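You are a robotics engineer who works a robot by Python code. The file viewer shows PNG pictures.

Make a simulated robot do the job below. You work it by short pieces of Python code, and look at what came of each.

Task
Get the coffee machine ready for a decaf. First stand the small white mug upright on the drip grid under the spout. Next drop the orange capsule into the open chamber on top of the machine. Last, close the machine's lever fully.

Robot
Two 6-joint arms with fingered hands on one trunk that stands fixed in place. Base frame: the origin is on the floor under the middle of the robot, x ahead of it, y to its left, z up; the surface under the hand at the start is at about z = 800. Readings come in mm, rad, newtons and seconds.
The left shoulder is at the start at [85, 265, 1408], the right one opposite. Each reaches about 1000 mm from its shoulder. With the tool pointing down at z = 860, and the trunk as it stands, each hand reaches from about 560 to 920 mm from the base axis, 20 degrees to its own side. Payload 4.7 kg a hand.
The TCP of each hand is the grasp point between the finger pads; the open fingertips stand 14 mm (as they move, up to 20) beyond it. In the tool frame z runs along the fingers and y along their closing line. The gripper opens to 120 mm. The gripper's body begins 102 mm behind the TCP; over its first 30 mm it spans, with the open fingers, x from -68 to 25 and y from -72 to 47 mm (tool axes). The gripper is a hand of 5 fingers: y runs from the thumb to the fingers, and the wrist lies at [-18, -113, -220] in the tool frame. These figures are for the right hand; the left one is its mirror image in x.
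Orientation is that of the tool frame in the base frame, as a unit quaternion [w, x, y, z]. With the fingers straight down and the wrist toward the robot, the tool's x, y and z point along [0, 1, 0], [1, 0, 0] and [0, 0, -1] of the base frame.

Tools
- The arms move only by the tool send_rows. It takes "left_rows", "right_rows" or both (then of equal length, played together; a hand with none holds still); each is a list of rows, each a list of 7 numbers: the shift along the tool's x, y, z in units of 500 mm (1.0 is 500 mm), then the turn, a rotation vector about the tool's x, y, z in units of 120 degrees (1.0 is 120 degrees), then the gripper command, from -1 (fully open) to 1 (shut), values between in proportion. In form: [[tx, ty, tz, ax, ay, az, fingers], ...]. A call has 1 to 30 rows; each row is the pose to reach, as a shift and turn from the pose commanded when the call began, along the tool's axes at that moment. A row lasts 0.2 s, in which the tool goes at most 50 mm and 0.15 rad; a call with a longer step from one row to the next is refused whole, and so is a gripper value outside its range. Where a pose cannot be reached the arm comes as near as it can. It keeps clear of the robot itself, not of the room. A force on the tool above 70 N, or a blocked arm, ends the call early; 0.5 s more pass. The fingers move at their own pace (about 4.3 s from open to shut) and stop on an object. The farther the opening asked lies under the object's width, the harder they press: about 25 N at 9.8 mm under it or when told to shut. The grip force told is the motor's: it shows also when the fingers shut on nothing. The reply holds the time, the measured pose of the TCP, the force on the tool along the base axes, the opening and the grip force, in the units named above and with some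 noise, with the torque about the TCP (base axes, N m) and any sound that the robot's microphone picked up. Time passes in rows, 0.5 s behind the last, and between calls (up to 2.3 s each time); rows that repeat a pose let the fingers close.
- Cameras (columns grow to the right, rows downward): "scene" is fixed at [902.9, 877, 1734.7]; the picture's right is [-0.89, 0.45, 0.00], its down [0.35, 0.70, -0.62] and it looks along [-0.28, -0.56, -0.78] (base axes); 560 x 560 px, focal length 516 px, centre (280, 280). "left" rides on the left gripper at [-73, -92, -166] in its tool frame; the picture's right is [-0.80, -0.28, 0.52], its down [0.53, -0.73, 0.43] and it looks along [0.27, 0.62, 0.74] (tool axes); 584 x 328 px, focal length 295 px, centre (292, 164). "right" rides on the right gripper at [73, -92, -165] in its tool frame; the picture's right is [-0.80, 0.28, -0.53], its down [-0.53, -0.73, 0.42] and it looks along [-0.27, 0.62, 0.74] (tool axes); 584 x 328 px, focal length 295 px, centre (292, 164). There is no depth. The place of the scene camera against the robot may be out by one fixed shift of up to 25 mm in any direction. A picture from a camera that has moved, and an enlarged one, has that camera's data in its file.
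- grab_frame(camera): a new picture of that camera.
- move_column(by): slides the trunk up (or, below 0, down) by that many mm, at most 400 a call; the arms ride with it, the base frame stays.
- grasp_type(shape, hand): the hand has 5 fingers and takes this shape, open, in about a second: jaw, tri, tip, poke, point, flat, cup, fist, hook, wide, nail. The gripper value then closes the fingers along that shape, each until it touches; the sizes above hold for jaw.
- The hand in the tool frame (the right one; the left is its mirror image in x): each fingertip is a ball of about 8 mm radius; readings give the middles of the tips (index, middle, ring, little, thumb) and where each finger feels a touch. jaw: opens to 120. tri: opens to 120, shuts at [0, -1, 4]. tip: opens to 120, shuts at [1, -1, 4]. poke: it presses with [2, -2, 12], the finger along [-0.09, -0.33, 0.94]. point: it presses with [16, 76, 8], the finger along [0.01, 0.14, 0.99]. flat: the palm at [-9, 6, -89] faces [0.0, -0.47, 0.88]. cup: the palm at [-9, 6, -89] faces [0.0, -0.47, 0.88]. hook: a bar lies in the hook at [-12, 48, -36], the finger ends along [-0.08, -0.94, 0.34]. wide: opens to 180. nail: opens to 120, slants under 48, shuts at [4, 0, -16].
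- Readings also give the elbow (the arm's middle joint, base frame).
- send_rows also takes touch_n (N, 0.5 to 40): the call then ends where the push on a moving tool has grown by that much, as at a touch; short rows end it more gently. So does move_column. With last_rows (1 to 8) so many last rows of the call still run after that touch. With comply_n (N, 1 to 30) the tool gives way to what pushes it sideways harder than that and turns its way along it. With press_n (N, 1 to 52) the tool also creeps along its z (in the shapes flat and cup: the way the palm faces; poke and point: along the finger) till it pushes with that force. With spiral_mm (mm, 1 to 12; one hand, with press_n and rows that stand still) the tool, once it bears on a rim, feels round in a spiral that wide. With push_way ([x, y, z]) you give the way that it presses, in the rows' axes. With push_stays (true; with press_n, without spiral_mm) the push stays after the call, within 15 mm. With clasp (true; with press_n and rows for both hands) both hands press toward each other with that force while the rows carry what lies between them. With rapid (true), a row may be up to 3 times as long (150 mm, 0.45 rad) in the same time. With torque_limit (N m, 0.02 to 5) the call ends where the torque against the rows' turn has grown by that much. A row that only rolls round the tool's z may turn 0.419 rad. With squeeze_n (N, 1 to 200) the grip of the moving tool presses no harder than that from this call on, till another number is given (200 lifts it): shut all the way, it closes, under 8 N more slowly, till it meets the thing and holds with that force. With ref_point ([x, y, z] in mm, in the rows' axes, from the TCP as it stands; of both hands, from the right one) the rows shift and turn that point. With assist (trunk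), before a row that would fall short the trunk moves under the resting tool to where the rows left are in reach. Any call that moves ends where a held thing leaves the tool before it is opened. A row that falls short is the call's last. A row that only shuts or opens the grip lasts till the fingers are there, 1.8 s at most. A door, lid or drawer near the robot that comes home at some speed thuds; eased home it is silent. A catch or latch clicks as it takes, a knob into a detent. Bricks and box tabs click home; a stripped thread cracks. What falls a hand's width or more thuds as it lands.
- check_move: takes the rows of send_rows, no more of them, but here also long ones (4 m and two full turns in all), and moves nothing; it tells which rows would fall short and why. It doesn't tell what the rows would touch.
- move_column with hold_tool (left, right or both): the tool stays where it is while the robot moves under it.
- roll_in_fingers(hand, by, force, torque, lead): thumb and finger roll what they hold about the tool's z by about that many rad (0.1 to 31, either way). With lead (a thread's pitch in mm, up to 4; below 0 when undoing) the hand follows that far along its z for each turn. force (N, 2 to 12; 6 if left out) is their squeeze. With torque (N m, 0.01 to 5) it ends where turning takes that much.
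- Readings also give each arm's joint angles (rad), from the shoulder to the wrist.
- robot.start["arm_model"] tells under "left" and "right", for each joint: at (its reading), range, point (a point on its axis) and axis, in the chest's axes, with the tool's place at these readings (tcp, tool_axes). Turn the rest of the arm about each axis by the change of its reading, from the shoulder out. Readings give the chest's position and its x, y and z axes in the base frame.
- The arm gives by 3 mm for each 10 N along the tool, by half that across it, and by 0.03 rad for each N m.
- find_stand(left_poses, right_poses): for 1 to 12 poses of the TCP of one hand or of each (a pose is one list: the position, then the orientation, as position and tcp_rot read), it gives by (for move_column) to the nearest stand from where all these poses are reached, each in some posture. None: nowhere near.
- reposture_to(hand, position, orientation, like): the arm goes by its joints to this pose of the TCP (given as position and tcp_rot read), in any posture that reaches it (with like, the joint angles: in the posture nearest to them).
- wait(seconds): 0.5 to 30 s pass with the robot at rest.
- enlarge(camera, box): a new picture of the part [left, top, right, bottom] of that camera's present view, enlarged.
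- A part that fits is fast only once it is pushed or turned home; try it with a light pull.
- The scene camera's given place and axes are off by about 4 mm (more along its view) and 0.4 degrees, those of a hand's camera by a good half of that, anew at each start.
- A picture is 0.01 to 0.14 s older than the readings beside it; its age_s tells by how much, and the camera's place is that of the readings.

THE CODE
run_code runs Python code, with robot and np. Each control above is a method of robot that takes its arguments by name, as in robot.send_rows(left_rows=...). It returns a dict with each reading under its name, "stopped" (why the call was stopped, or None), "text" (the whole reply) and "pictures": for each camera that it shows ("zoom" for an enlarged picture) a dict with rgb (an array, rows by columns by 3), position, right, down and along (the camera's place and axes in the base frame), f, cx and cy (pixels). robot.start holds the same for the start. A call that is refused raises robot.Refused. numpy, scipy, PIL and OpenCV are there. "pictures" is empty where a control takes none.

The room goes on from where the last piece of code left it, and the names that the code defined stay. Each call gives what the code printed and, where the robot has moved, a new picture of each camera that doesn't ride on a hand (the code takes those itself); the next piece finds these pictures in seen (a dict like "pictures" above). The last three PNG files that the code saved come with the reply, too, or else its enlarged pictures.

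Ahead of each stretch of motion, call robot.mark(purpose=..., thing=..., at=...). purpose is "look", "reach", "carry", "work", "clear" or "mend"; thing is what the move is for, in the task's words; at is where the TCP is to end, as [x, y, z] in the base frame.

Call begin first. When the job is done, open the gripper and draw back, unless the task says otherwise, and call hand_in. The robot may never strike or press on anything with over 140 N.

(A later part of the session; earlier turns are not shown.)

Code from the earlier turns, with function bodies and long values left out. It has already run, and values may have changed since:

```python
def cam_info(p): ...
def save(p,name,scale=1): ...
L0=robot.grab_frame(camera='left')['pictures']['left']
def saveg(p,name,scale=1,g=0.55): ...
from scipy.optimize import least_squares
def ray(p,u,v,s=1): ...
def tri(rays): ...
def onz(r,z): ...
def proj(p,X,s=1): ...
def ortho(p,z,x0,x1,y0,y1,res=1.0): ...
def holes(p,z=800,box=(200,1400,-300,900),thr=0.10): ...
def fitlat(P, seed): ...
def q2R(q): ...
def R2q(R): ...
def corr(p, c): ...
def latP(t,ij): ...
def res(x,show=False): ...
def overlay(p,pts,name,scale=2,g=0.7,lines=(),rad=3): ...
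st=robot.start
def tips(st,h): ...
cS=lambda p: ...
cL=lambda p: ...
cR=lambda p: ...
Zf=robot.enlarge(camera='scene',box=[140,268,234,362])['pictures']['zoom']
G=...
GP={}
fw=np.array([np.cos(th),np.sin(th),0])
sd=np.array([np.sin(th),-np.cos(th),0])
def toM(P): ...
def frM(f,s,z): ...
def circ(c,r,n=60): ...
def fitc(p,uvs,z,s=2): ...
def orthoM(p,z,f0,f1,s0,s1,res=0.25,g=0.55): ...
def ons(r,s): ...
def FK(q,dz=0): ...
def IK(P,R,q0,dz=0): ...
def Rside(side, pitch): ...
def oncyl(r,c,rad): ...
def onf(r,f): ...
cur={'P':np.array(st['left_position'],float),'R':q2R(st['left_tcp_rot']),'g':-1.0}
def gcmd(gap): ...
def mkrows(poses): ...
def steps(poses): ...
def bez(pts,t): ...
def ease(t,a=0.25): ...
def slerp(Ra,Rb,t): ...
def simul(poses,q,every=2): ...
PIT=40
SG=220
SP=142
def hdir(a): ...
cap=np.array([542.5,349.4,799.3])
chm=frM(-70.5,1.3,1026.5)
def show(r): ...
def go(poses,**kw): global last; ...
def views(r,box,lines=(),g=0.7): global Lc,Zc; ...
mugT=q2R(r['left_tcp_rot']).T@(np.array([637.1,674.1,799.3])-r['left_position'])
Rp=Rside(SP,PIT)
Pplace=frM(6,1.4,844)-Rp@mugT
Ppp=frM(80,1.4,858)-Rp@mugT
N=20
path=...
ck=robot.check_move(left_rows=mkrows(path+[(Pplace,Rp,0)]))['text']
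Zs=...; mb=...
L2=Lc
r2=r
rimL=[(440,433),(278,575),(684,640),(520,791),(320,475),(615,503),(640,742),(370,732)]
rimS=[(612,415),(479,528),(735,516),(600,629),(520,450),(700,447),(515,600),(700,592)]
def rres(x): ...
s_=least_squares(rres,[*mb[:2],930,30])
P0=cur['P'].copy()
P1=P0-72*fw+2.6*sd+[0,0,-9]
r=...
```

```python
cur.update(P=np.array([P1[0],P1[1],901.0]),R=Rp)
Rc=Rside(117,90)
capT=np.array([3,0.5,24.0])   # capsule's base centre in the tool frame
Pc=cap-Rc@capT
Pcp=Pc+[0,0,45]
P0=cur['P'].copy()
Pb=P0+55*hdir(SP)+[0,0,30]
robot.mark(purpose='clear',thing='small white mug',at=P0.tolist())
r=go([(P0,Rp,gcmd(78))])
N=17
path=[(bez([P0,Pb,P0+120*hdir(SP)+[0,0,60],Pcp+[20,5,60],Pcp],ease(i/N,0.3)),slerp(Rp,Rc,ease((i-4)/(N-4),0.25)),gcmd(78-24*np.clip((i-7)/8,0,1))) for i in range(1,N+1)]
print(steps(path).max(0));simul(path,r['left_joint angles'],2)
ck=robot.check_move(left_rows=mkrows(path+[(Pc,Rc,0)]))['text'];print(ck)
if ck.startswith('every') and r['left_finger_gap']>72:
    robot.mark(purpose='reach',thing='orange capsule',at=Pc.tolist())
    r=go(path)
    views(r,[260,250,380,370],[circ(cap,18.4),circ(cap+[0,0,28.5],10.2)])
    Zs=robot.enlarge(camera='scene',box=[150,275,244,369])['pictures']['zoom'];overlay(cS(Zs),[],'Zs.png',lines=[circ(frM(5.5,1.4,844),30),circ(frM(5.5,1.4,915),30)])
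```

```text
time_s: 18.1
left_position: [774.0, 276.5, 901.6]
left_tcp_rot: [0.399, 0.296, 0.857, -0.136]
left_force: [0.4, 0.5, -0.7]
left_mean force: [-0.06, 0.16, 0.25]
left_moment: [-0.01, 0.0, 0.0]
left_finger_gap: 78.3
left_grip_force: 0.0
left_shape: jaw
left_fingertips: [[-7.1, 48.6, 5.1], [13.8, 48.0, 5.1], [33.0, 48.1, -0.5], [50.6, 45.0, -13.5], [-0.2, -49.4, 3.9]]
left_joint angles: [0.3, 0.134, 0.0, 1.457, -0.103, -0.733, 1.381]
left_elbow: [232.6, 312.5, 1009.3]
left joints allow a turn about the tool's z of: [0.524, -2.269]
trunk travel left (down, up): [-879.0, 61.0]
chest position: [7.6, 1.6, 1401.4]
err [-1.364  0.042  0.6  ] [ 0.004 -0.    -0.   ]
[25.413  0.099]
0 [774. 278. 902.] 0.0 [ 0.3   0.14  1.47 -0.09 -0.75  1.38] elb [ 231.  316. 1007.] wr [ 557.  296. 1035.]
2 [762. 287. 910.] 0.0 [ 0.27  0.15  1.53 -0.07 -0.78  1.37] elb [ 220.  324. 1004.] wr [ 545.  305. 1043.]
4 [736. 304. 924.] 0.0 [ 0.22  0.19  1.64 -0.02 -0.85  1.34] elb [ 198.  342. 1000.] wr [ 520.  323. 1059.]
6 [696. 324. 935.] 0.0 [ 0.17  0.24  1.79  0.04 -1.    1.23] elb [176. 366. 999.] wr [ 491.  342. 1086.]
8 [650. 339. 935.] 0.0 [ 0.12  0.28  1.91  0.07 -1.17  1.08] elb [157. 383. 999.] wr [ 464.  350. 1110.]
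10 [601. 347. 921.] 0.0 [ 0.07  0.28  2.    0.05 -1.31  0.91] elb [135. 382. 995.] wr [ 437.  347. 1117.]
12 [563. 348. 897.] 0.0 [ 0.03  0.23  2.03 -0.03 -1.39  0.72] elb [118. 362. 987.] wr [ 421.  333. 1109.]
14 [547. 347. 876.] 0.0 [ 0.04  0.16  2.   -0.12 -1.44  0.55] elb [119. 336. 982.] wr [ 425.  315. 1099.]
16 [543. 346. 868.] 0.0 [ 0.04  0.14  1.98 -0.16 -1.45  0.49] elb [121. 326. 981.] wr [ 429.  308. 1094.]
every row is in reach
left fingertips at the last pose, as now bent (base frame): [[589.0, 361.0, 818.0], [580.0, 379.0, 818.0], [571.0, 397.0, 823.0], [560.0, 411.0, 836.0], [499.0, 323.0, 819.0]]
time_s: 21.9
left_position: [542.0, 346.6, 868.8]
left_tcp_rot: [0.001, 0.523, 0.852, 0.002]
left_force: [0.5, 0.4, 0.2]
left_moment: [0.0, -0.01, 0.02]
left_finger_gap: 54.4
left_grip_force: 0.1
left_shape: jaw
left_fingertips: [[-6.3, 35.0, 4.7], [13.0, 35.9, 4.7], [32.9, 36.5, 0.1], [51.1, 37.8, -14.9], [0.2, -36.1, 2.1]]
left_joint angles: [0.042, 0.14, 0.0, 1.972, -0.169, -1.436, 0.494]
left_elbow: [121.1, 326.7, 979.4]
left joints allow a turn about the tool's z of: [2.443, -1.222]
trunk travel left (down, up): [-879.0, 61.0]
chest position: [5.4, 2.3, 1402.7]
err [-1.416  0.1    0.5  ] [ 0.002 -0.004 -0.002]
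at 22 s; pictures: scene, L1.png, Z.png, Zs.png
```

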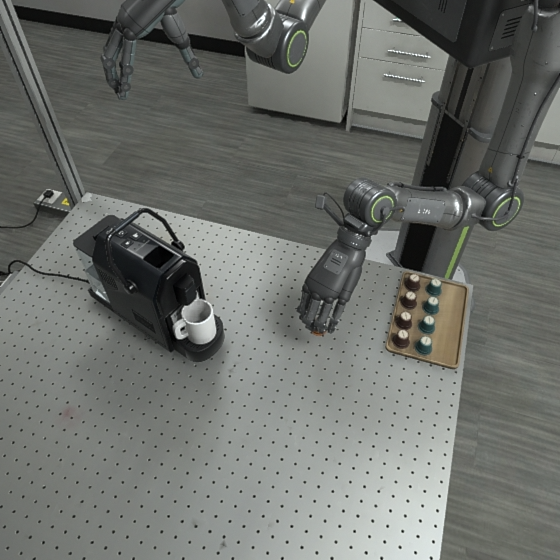

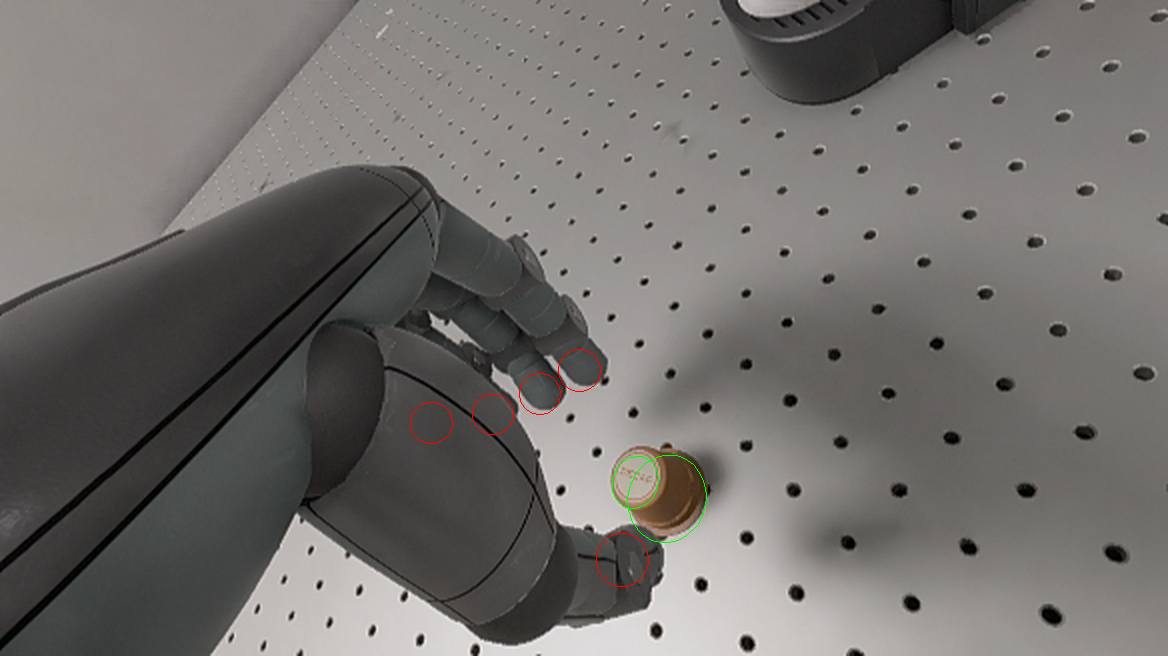

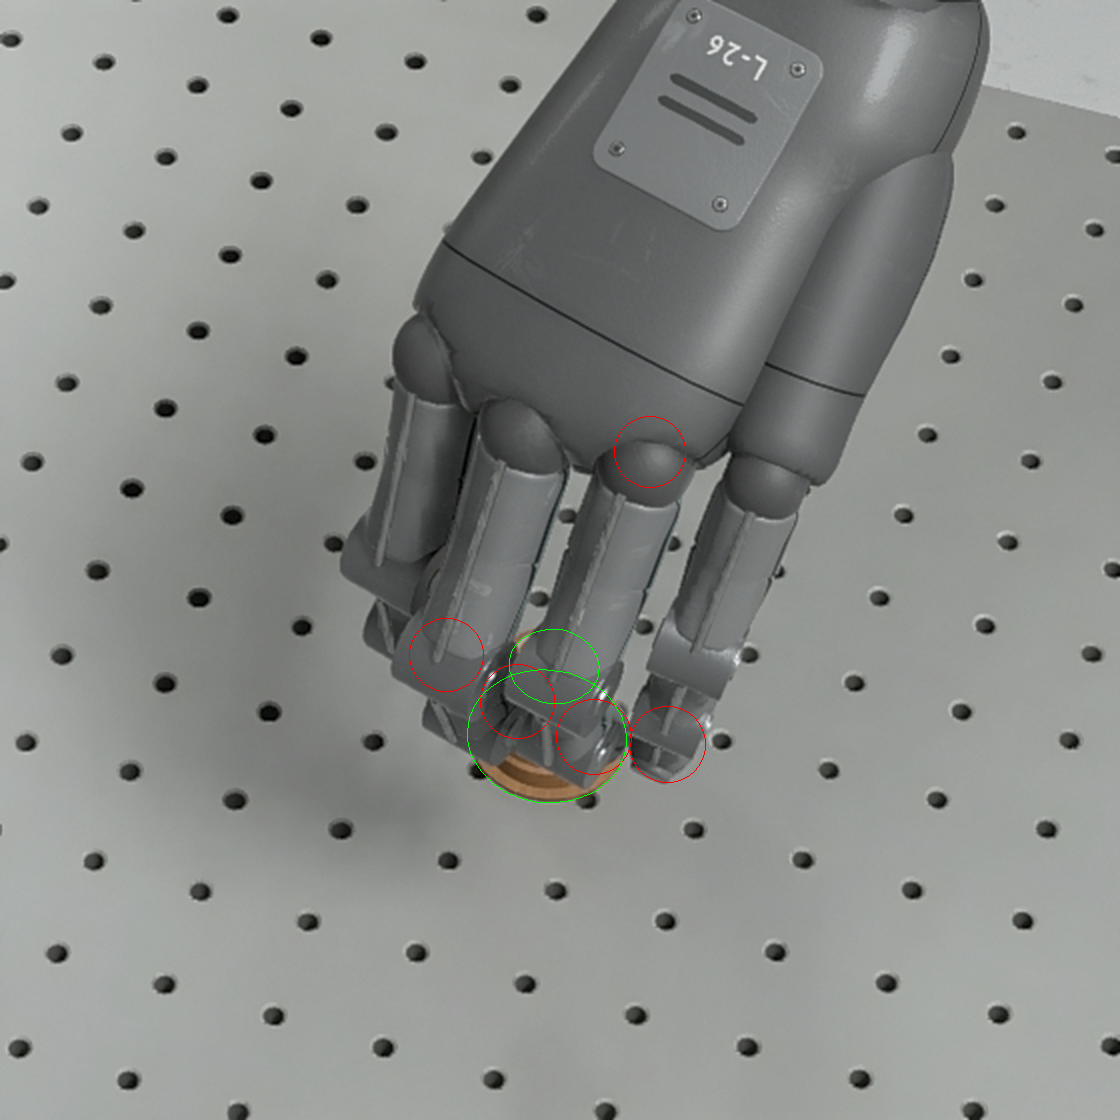

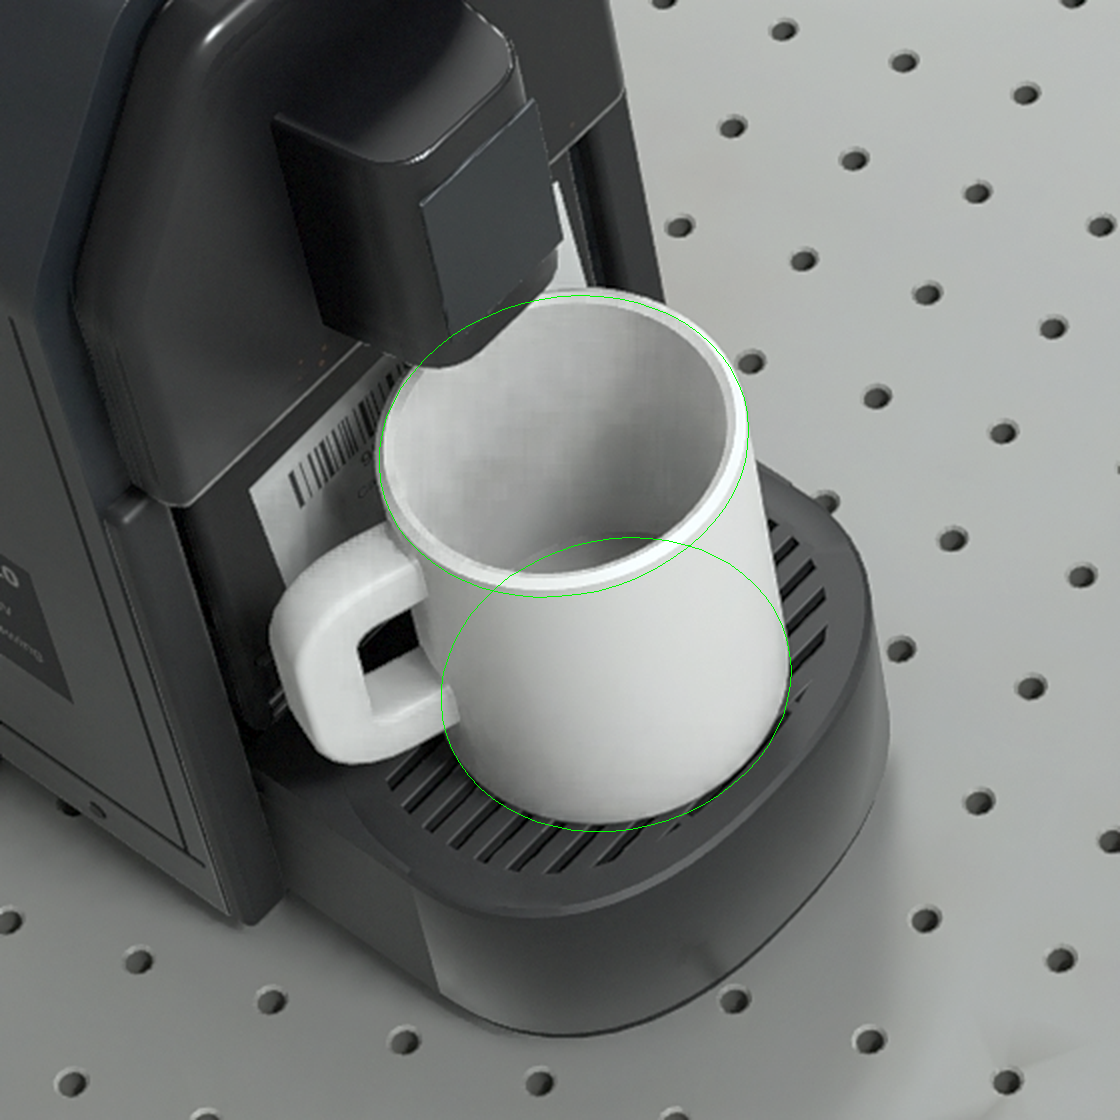

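```python
def avgcam(n=6):
    fr=[robot.grab_frame(camera='left') for _ in range(n)]
    ps=[f['pictures']['left'] for f in fr];p=dict(ps[-1])
    print(np.std([x['position'] for x in ps],0),list(fr[0].keys()))
    for k in ('position','right','down','along'): p[k]=np.mean([x[k] for x in ps],0)
    return p
La=avgcam(3)
def intool(p,r):
    R=q2R(r['left_tcp_rot']);q=dict(p);q['position']=R.T@(np.array(p['position'])-r['left_position'])
    for k in ('right','down','along'): q[k]=R.T@np.array(p[k])
    return q
for p,rr in ((L0,st),(L2,r2),(La,r)): print(cam_info(intool(p,rr)))
Zs=robot.enlarge(camera='left',box=[250,165,380,290])['pictures']['zoom']
overlay(cL(Zs),np.c_[tips(r,'left'),[8]*5],'Zs.png',2.5,lines=[circ(cap,18.4),circ(cap+[0,0,28.5],10.2)])
```

```text
[0. 0. 0.] ['stopped', 'text', 'taken', 'pictures']
{'position': [-72.9, -91.8641, -163.9408], 'right': [-0.8037, -0.2791, 0.5255], 'down': [0.532, -0.7326, 0.4247], 'along': [0.2664, 0.6209, 0.7372], 'f': 295.3, 'cx': 292.0, 'cy': 164.0, 'age_s': 0.027}
{'position': [-71.4542, -92.4437, -164.0823], 'right': [-0.8033, -0.2796, 0.5258], 'down': [0.5323, -0.733, 0.4234], 'along': [0.2671, 0.6201, 0.7376], 'f': 295.3, 'cx': 292.0, 'cy': 164.0, 'age_s': 0.021}
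{'position': [-76.3526, -89.9794, -164.8323], 'right': [-0.8053, -0.2785, 0.5235], 'down': [0.5296, -0.7347, 0.424], 'along': [0.2666, 0.6188, 0.739], 'f': 295.3, 'cx': 292.0, 'cy': 164.0, 'age_s': 0.022}
at 22 s; pictures: Zs.png
```

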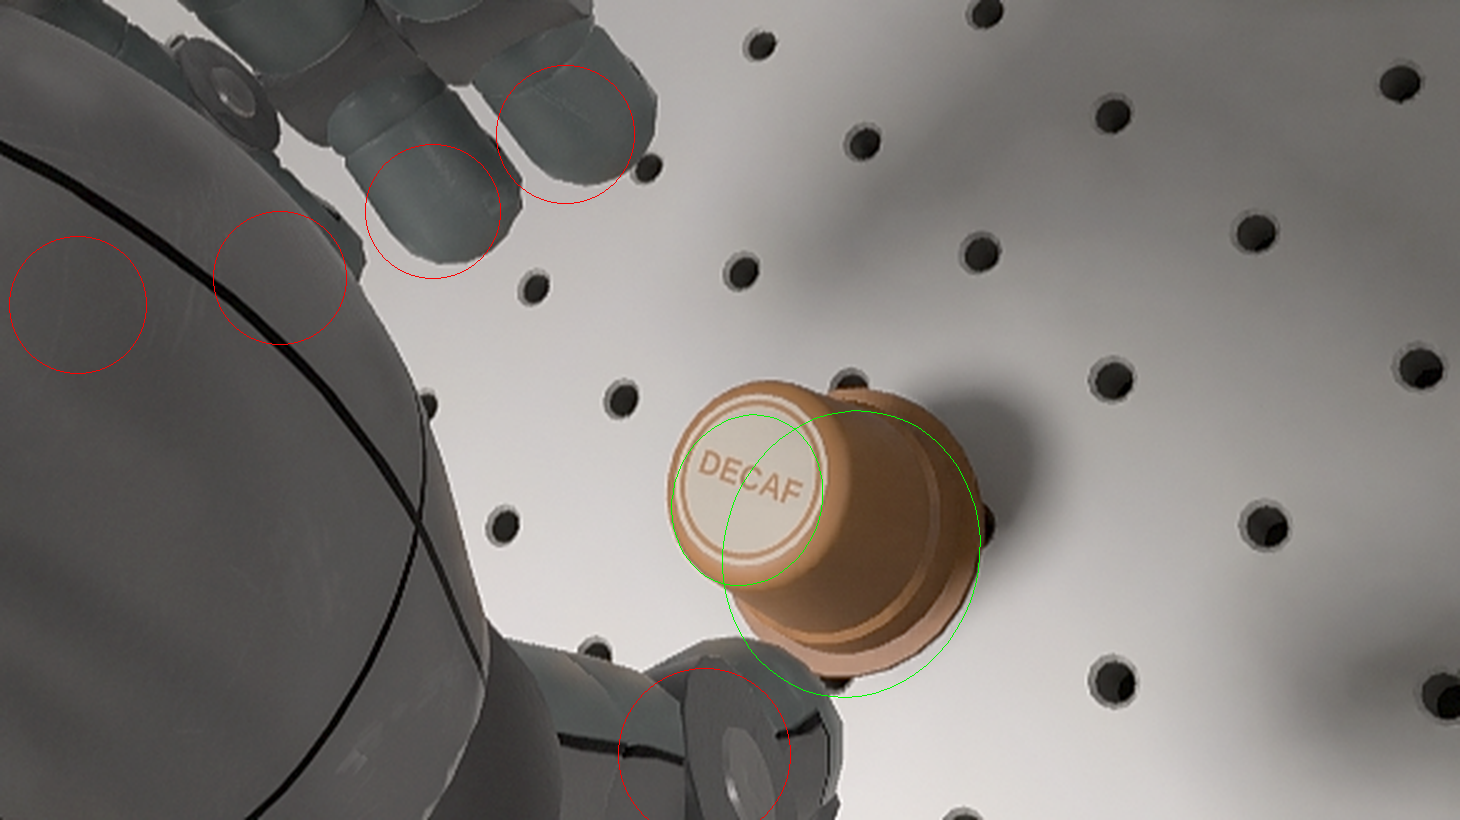

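```python
CT=intool(cL(L0),st)
def tcam(p):
    q=dict(p)
    for k in ('position','right','down','along'): q[k]=CT[k]
    return q
zt=r['left_position'][2]-cap[2]
print('top',onz(ray(tcam(Zs),750,480,2.5),zt-28.5))
print('flange',fitc(tcam(Zs),[(870,389),(950,432),(984,520),(940,632),(850,677),(780,660)],zt-0.5,2.5))
overlay(tcam(Zs),np.c_[r['left_fingertips'],[8]*5],'Zs.png',2.5,lines=[circ([3,0.5,zt],18.4),circ([3,0.5,zt-28.5],10.2)])
```

```text
top [ 4.285  1.805 41.   ]
flange (array([ 4.462,  2.258, 18.702]), np.float64(0.22942372637311692))
at 22 s; pictures: Zs.png
```

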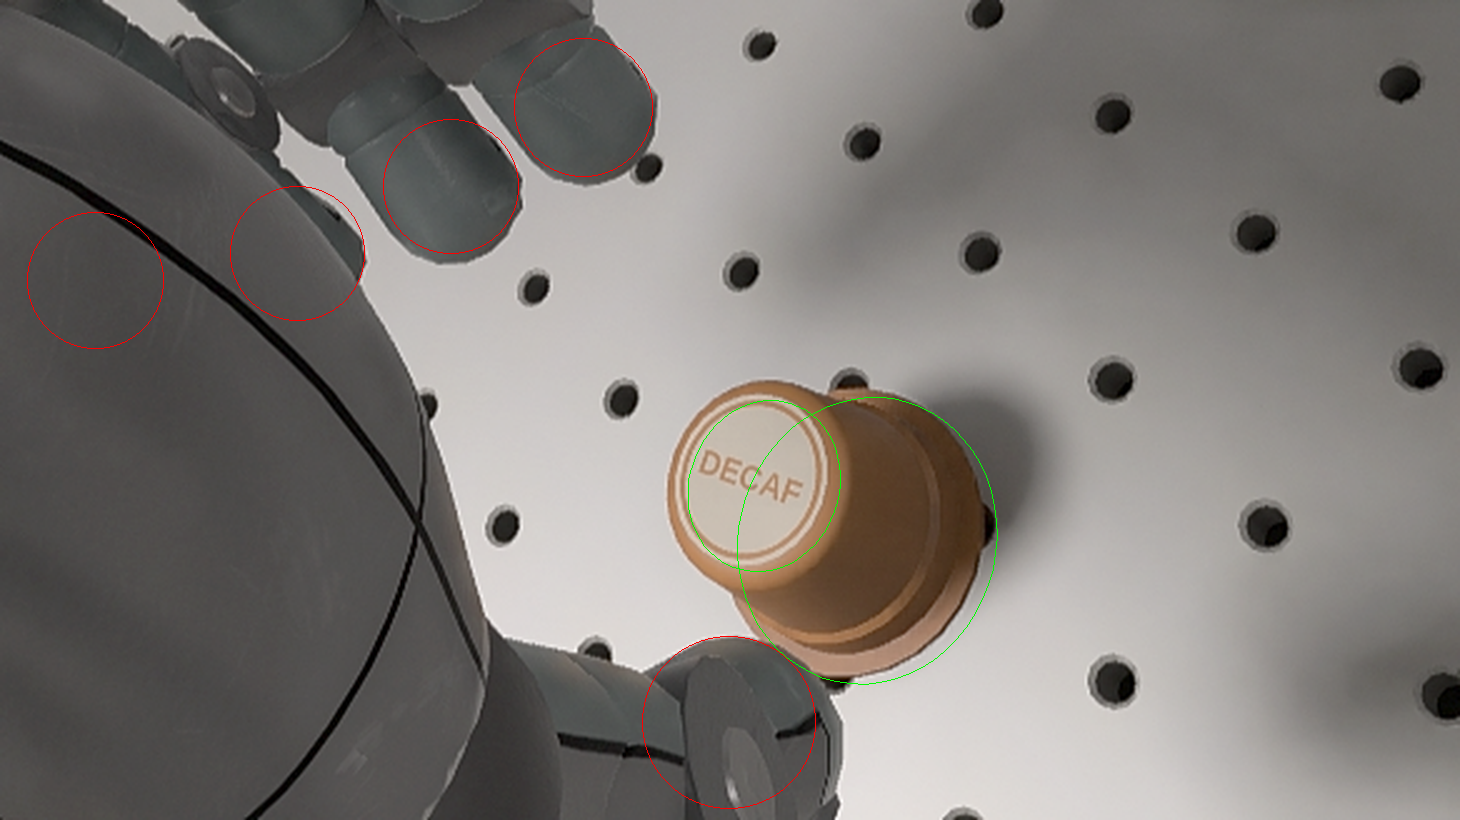

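```python
P0=cur['P'].copy();Pc=P0+Rc@np.array([1.2,1.2,45.3])
r=go([(P0+(Pc-P0)*ease(i/5,0.3),Rc,gcmd(54-2.4*i)) for i in range(1,6)]+[(Pc,Rc,gcmd(12))],squeeze_n=8)
Zs=robot.enlarge(camera='left',box=[240,165,370,290])['pictures']['zoom']
overlay(tcam(Zs),np.c_[r['left_fingertips'],[8]*5],'Zs.png',2.5,lines=[circ([3,0.5,24],18.4),circ([3,0.5,24-28.5],10.2)])
```

```text
time_s: 24.7
left_position: [541.4, 348.4, 822.1]
left_tcp_rot: [0.0, 0.521, 0.853, 0.001]
left_force: [0.1, 0.2, 0.0]
left_moment: [0.0, 0.0, 0.0]
left_finger_gap: 20.7
left_grip_force: 6.7
left_shape: jaw
left_fingertips: [[-7.1, 19.4, 4.9], [13.2, 18.5, 4.0], [33.3, 12.5, 0.4], [51.8, 16.1, -15.4], [-0.3, -19.4, 3.1]]
left_touch: [[-3.7, 13.3, 5.3], [9.0, 12.0, 4.8], -, -, [0.2, -11.2, 3.9]]
left_joint angles: [0.014, 0.124, 0.0, 1.861, -0.185, -1.297, 0.508]
left_elbow: [109.2, 319.2, 979.7]
left joints allow a turn about the tool's z of: [2.618, -1.396]
trunk travel left (down, up): [-879.0, 61.0]
chest position: [5.5, 2.3, 1402.7]
err [-2.541  0.286 -0.9  ] [ 0.002 -0.001  0.003]
at 25 s; pictures: scene, Zs.png
```

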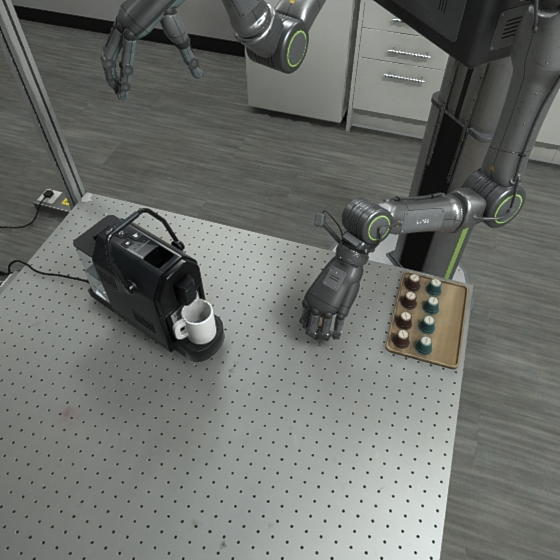

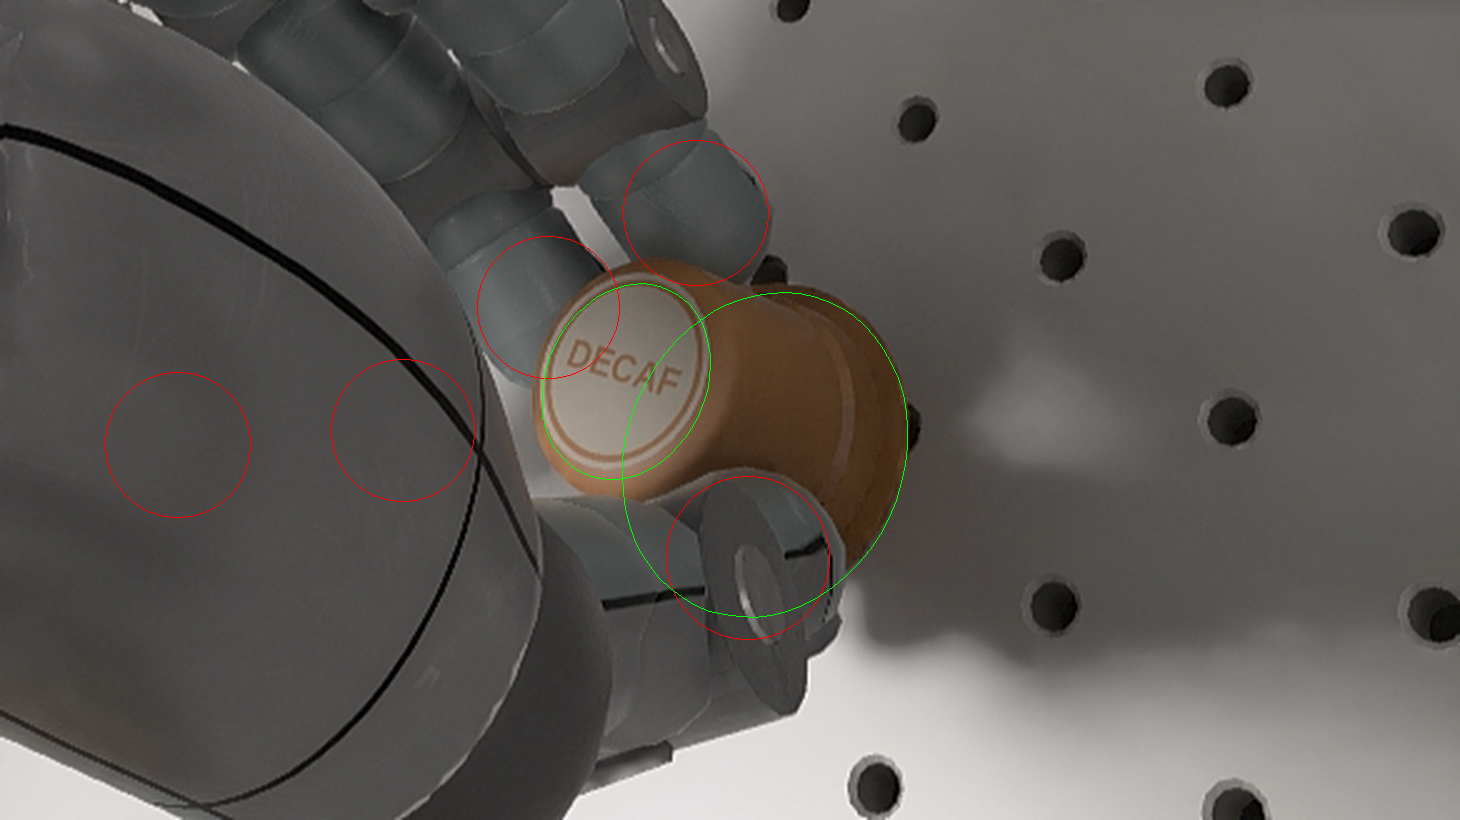

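```python
capT=np.array([2.8,1.2,23.5])
Pdrop=chm+[0,0,-8]-Rc@capT
Pab=chm+[0,0,16]-Rc@capT
P0=cur['P'].copy();N=19
mid=P0+0.25*(Pab-P0);mid[2]=1150
path=[(bez([P0,P0+[0,0,110],mid,Pab+[-30,15,45],Pab],ease(i/N,0.3)),Rc,gcmd(12)) for i in range(1,N+1)]
print(steps(path).max(0));print(toM([p[0] for p in path]).round())
ck=robot.check_move(left_rows=mkrows(path+[(Pdrop,Rc,0)]))['text'];print(ck)
M=toM([p[0] for p in path]);ok=all(m[2]>1060 for m in M if m[1]>-120)
if ck.startswith('every') and ok:
    robot.mark(purpose='carry',thing='orange capsule',at=Pdrop.tolist())
    r=go(path)
    sq=[frM(-70.5+a,1.3+b,1026.5) for a,b in ((-21.5,-21.5),(-21.5,21.5),(21.5,21.5),(21.5,-21.5),(-21.5,-21.5))]
    def toT(P,r): return (np.array(P)-r['left_position'])@q2R(r['left_tcp_rot'])
    Zs=robot.enlarge(camera='left',box=[240,155,380,295])['pictures']['zoom']
    overlay(tcam(Zs),np.c_[r['left_fingertips'],[8]*5],'Zs.png',2.5,g=0.55,lines=[circ(capT,18.4),circ(capT-[0,0,28.5],10.2),toT(sq,r)])
    Zc=robot.enlarge(camera='scene',box=[100,195,210,305])['pictures']['zoom']
    cb=np.array(r['left_position'])+q2R(r['left_tcp_rot'])@capT
    overlay(cS(Zc),np.c_[tips(r,'left'),[8]*5],'Z.png',lines=[sq,circ(cb,18.4)],g=0.55)
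    Zr=robot.enlarge(camera='right',box=[0,60,220,230])['pictures']['zoom'];saveg(Zr,'Zr.png',2)
```

```text
[43.391  0.   ]
[[ 178. -173.  826.]
 [ 178. -172.  835.]
 [ 177. -172.  851.]
 [ 174. -170.  875.]
 [ 167. -165.  907.]
 [ 156. -157.  946.]
 [ 139. -146.  984.]
 [ 119. -132. 1019.]
 [  95. -116. 1048.]
 [  69.  -98. 1071.]
 [  41.  -79. 1086.]
 [  13.  -60. 1094.]
 [ -14.  -41. 1095.]
 [ -38.  -25. 1091.]
 [ -54.  -14. 1083.]
 [ -64.   -6. 1076.]
 [ -70.   -2. 1071.]
 [ -73.   -0. 1067.]
 [ -73.    0. 1066.]]
every row is in reach
left fingertips at the last pose, as now bent (base frame): [[831.0, 204.0, 1037.0], [821.0, 221.0, 1038.0], [807.0, 237.0, 1042.0], [802.0, 254.0, 1057.0], [794.0, 193.0, 1039.0]]
at 25 s; pictures: scene
```

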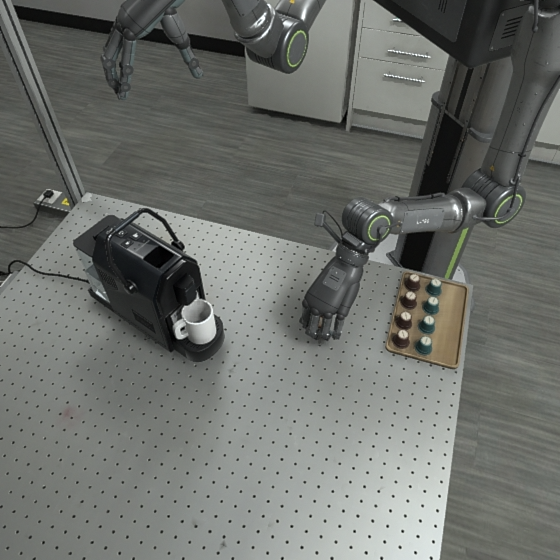

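```python
robot.mark(purpose='carry',thing='orange capsule',at=Pdrop.tolist())
r=go(path)
sq=[frM(-70.5+a,1.3+b,1026.5) for a,b in ((-21.5,-21.5),(-21.5,21.5),(21.5,21.5),(21.5,-21.5),(-21.5,-21.5))]
def toT(P,r): return (np.array(P)-r['left_position'])@q2R(r['left_tcp_rot'])
Zs=robot.enlarge(camera='left',box=[240,155,380,295])['pictures']['zoom']
overlay(tcam(Zs),np.c_[r['left_fingertips'],[8]*5],'Zs.png',2.5,g=0.55,lines=[circ(capT,18.4),circ(capT-[0,0,28.5],10.2),toT(sq,r)])
Zc=robot.enlarge(camera='scene',box=[100,195,210,305])['pictures']['zoom']
cb=np.array(r['left_position'])+q2R(r['left_tcp_rot'])@capT
overlay(cS(Zc),np.c_[tips(r,'left'),[8]*5],'Z.png',lines=[sq,circ(cb,18.4)],g=0.55)
Zr=robot.enlarge(camera='right',box=[0,60,220,230])['pictures']['zoom'];saveg(Zr,'Zr.png',2)
```

```text
time_s: 28.9
left_position: [812.0, 203.2, 1066.2]
left_tcp_rot: [0.0, 0.521, 0.853, 0.001]
left_force: [-0.7, -0.1, 0.6]
left_moment: [0.0, 0.0, -0.02]
left_finger_gap: 19.6
left_grip_force: 8.0
left_shape: jaw
left_fingertips: [[-6.8, 17.7, 5.2], [13.2, 18.5, 4.0], [33.3, 12.5, 0.4], [51.8, 16.1, -15.4], [-0.7, -19.2, 3.4]]
left_touch: [[-3.9, 12.7, 5.3], [8.8, 11.2, 4.8], -, -, [0.6, -12.3, 3.8]]
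left_joint angles: [0.838, 0.049, 0.0, 1.365, -0.272, -1.639, 0.602]
left_elbow: [414.1, 238.0, 1137.7]
left joints allow a turn about the tool's z of: [2.094, -1.222]
trunk travel left (down, up): [-879.0, 61.0]
chest position: [7.8, 0.9, 1401.4]
err [0.06 0.48 0.2 ] [ 0.002 -0.001  0.003]
at 29 s; pictures: scene, Zs.png, Z.png, Zr.png
```

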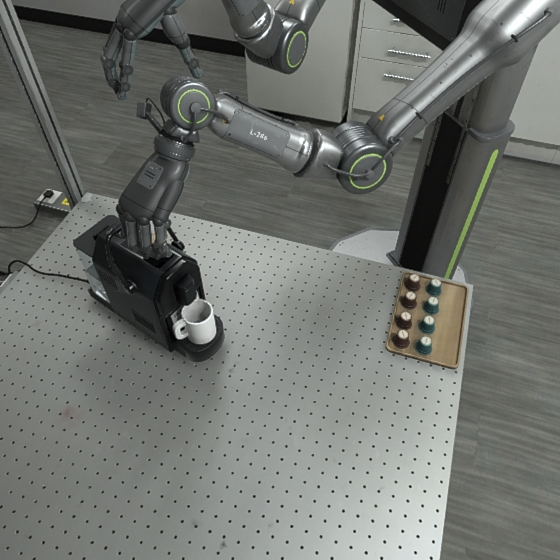

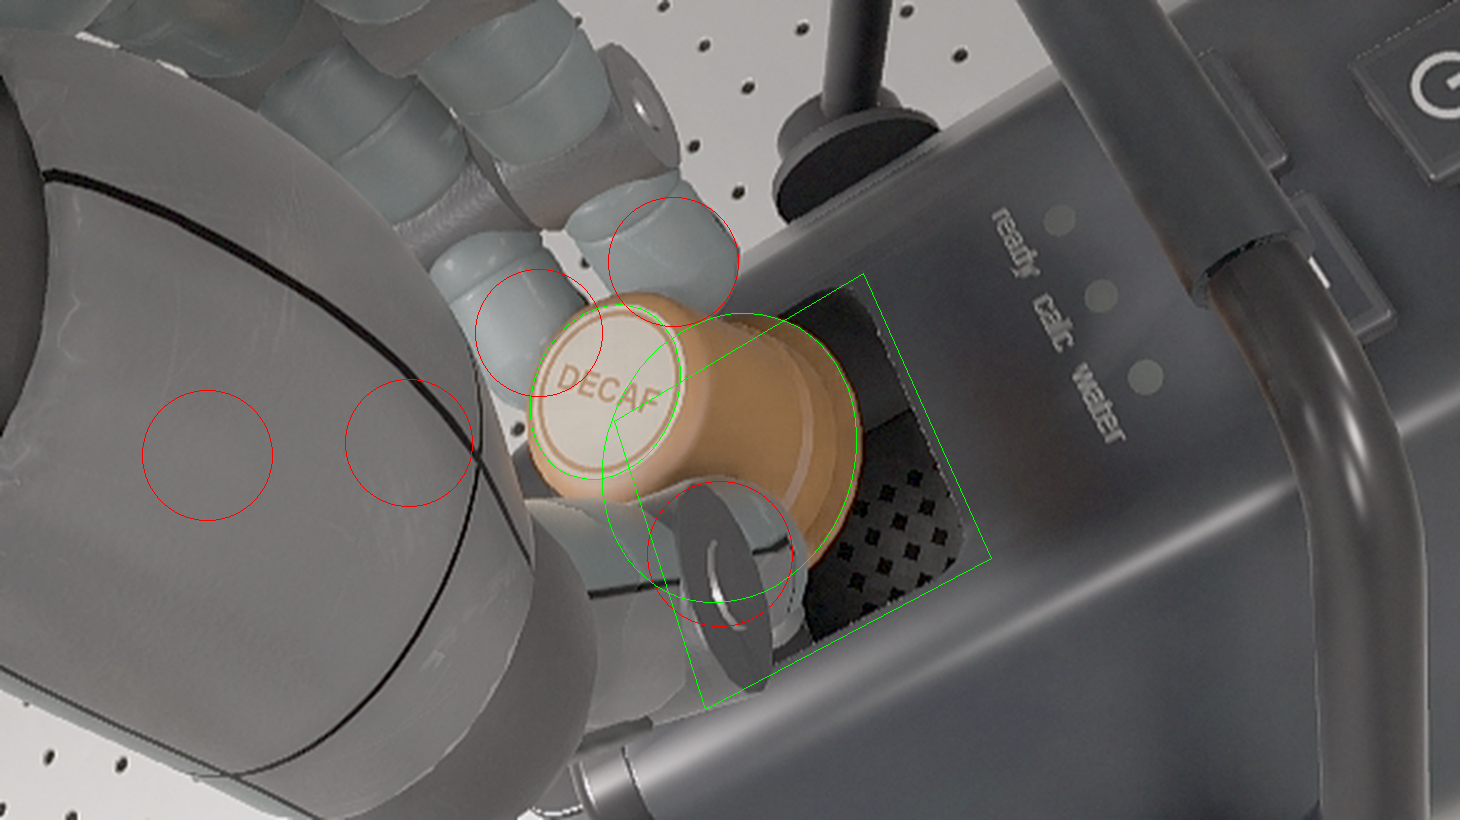

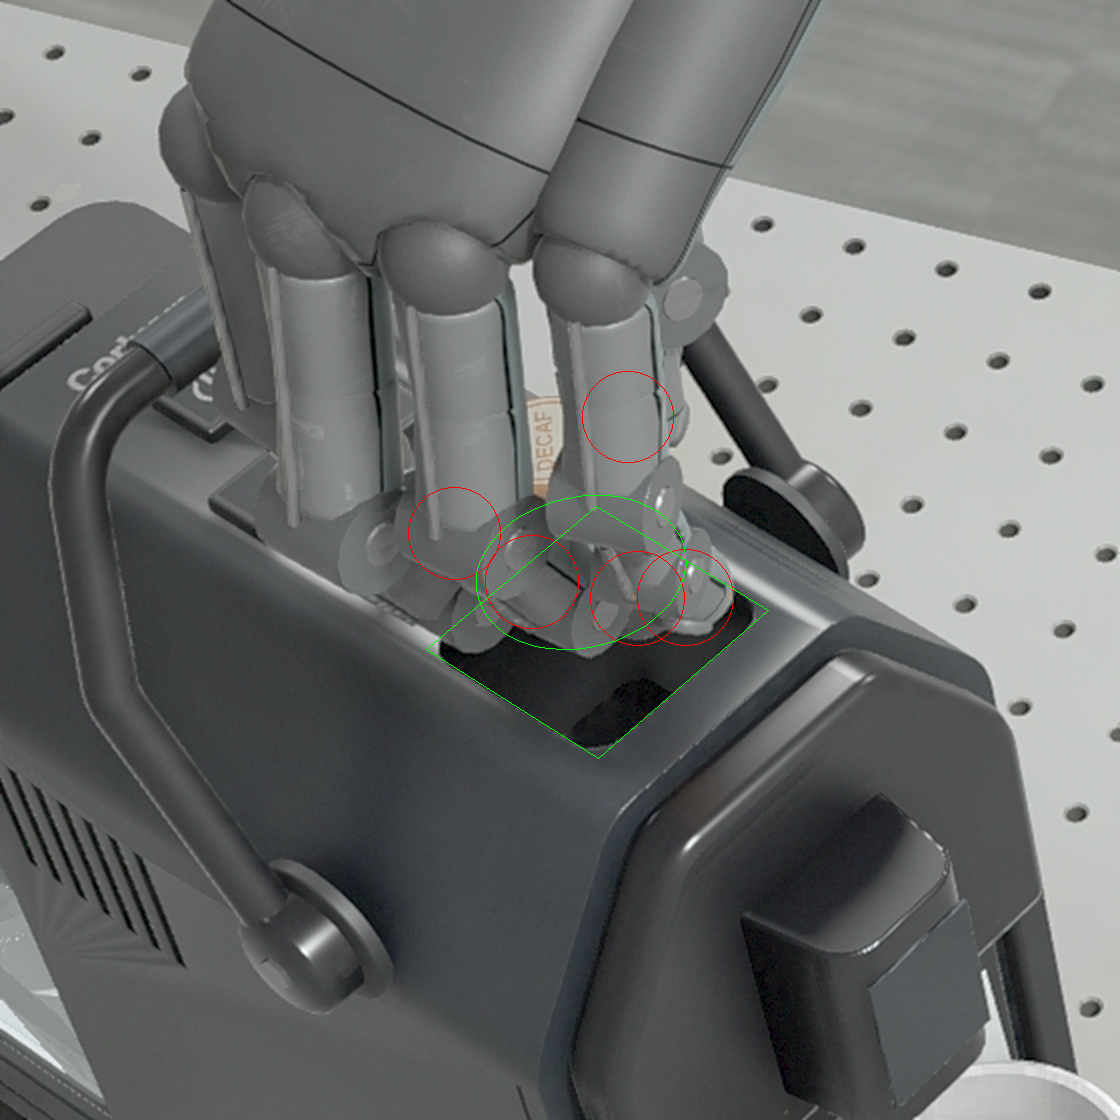

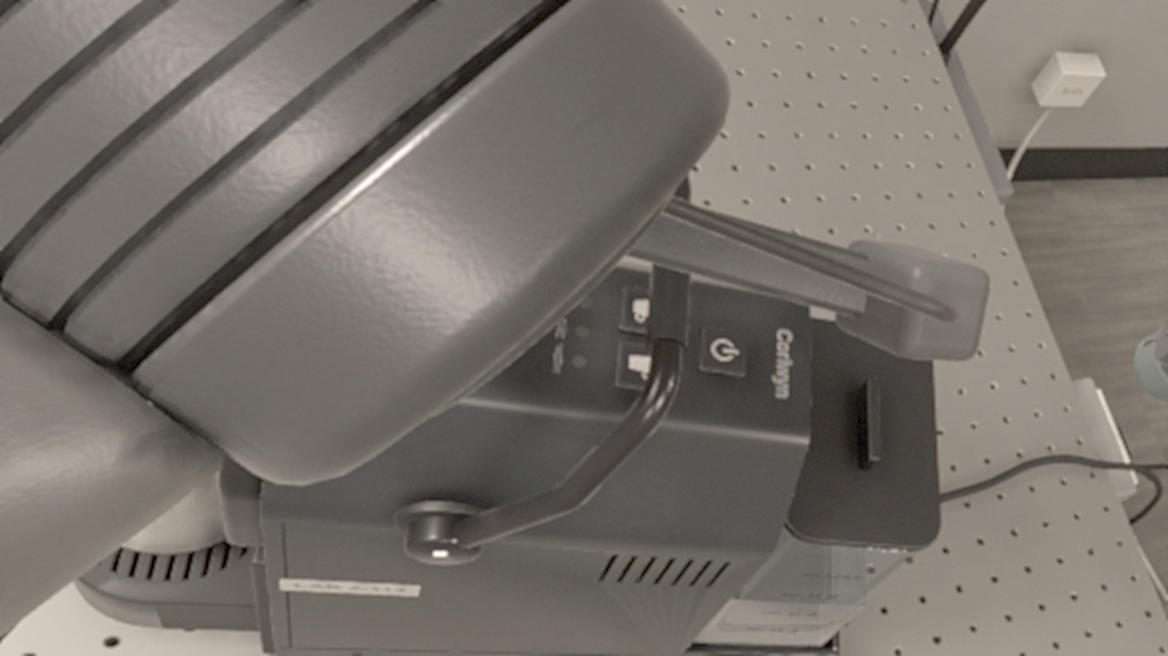

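```python
P0=cur['P'].copy();Pd=P0+Rc@np.array([0.7,0.7,24.0])
path=[(np.r_[Pd[:2],P0[2]-d],Rc,gcmd(12)) for d in (4,9,14,18,21.5,24)]
r=go(path,touch_n=3.5)
Zs=robot.enlarge(camera='left',box=[240,155,380,295])['pictures']['zoom']
overlay(tcam(Zs),[],'Zs.png',2.5,g=0.55,lines=[toT(sq,r)])
```

```text
time_s: 30.5
left_position: [811.5, 203.2, 1042.6]
left_tcp_rot: [0.0, 0.521, 0.853, 0.001]
left_force: [-0.3, -1.0, -0.5]
left_moment: [-0.02, -0.03, 0.0]
left_finger_gap: 19.1
left_grip_force: 8.2
left_shape: jaw
left_fingertips: [[-6.8, 17.7, 5.2], [13.2, 18.5, 4.0], [33.3, 12.5, 0.4], [51.8, 16.1, -15.4], [-0.1, -19.1, 3.1]]
left_touch: [[-3.5, 12.8, 4.8], [9.3, 12.1, 5.1], -, -, [0.4, -12.0, 4.1]]
left_joint angles: [0.81, 0.04, 0.0, 1.34, -0.281, -1.588, 0.611]
left_elbow: [409.4, 236.6, 1129.4]
left joints allow a turn about the tool's z of: [1.92, -1.222]
trunk travel left (down, up): [-879.0, 61.0]
chest position: [7.7, 1.0, 1401.4]
err [-0.746 -0.462  0.6  ] [ 0.002 -0.001  0.003]
at 30 s; pictures: scene, Zs.png
```

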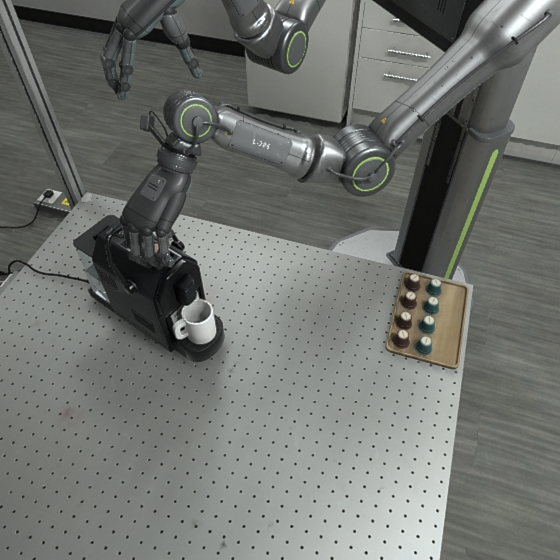

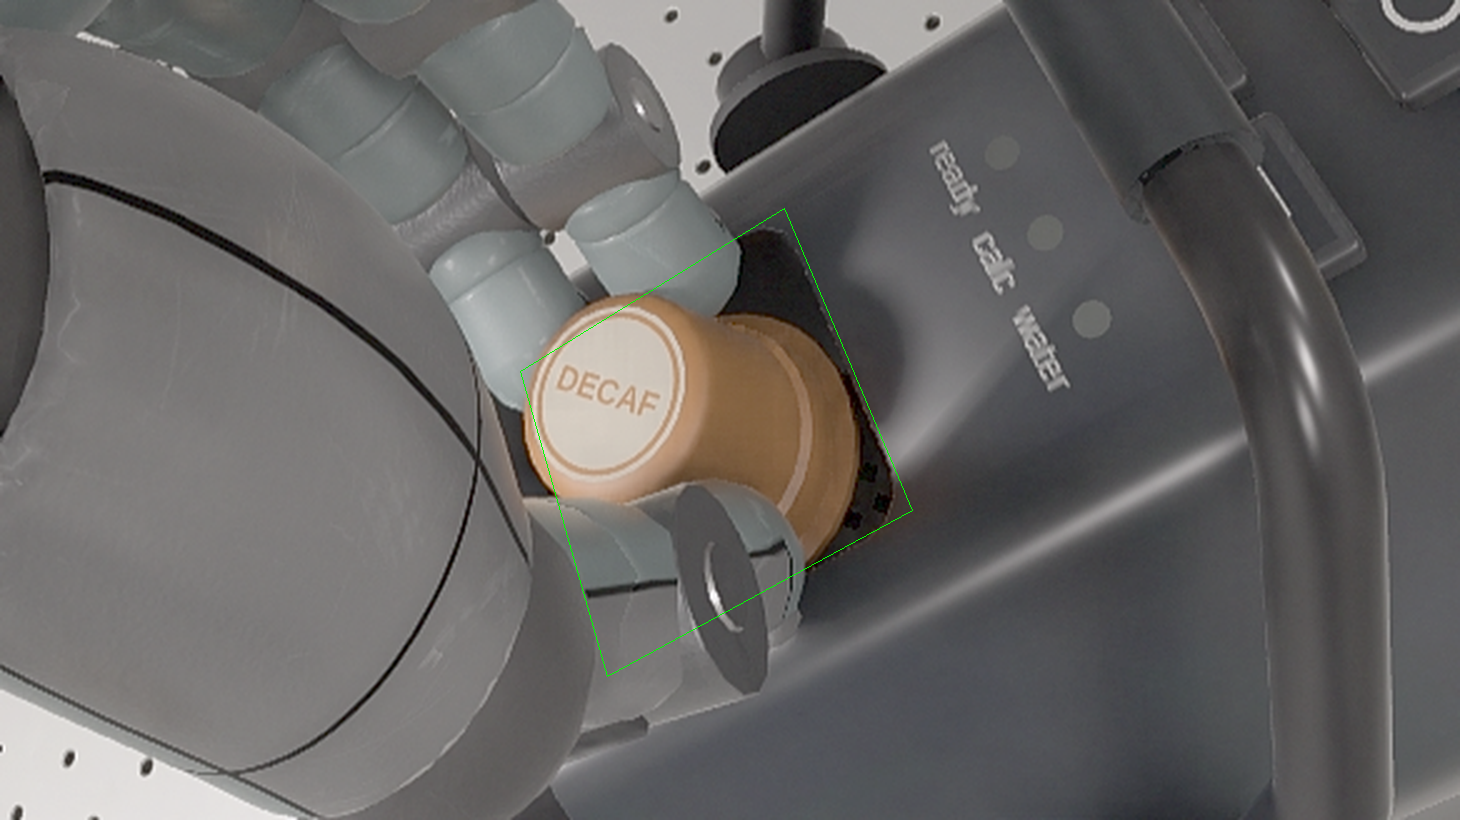

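```python
robot.mark(purpose='clear',thing='orange capsule',at=cur['P'].tolist())
r=go([(cur['P'].copy(),Rc,gcmd(40))])
Zs=robot.enlarge(camera='left',box=[240,155,380,295])['pictures']['zoom']
overlay(tcam(Zs),[],'Zs.png',2.5,g=0.55,lines=[toT(sq,r)])
Lc=robot.grab_frame(camera='left')['pictures']['left']
overlay(tcam(Lc),[],'L1.png',2.5,g=0.55,lines=[toT([GP['sl_n'],GP['sl_f']],r),toT([frM(-89,-72,993),frM(-89,75,993)],r)])
```

```text
time_s: 31.8
left_position: [811.5, 203.0, 1042.8]
left_tcp_rot: [0.0, 0.523, 0.852, 0.001]
left_force: [0.8, 0.3, 0.2]
left_mean force: [0.18, -0.05, -0.02]
left_moment: [0.02, -0.01, -0.01]
left_finger_gap: 37.5
left_grip_force: 0.0
left_shape: jaw
left_fingertips: [[-6.0, 27.4, 5.5], [12.3, 28.7, 4.2], [32.9, 28.6, -0.4], [50.1, 30.6, -15.4], [-0.1, -29.6, 3.9]]
left_joint angles: [0.81, 0.04, 0.0, 1.34, -0.281, -1.588, 0.611]
left_elbow: [409.4, 236.6, 1129.4]
left joints allow a turn about the tool's z of: [1.92, -1.222]
trunk travel left (down, up): [-879.0, 61.0]
chest position: [7.7, 0.9, 1401.4]
err [-0.746 -0.662  0.8  ] [ 0.002 -0.001 -0.002]
at 32 s; pictures: scene, Zs.png, L1.png
```

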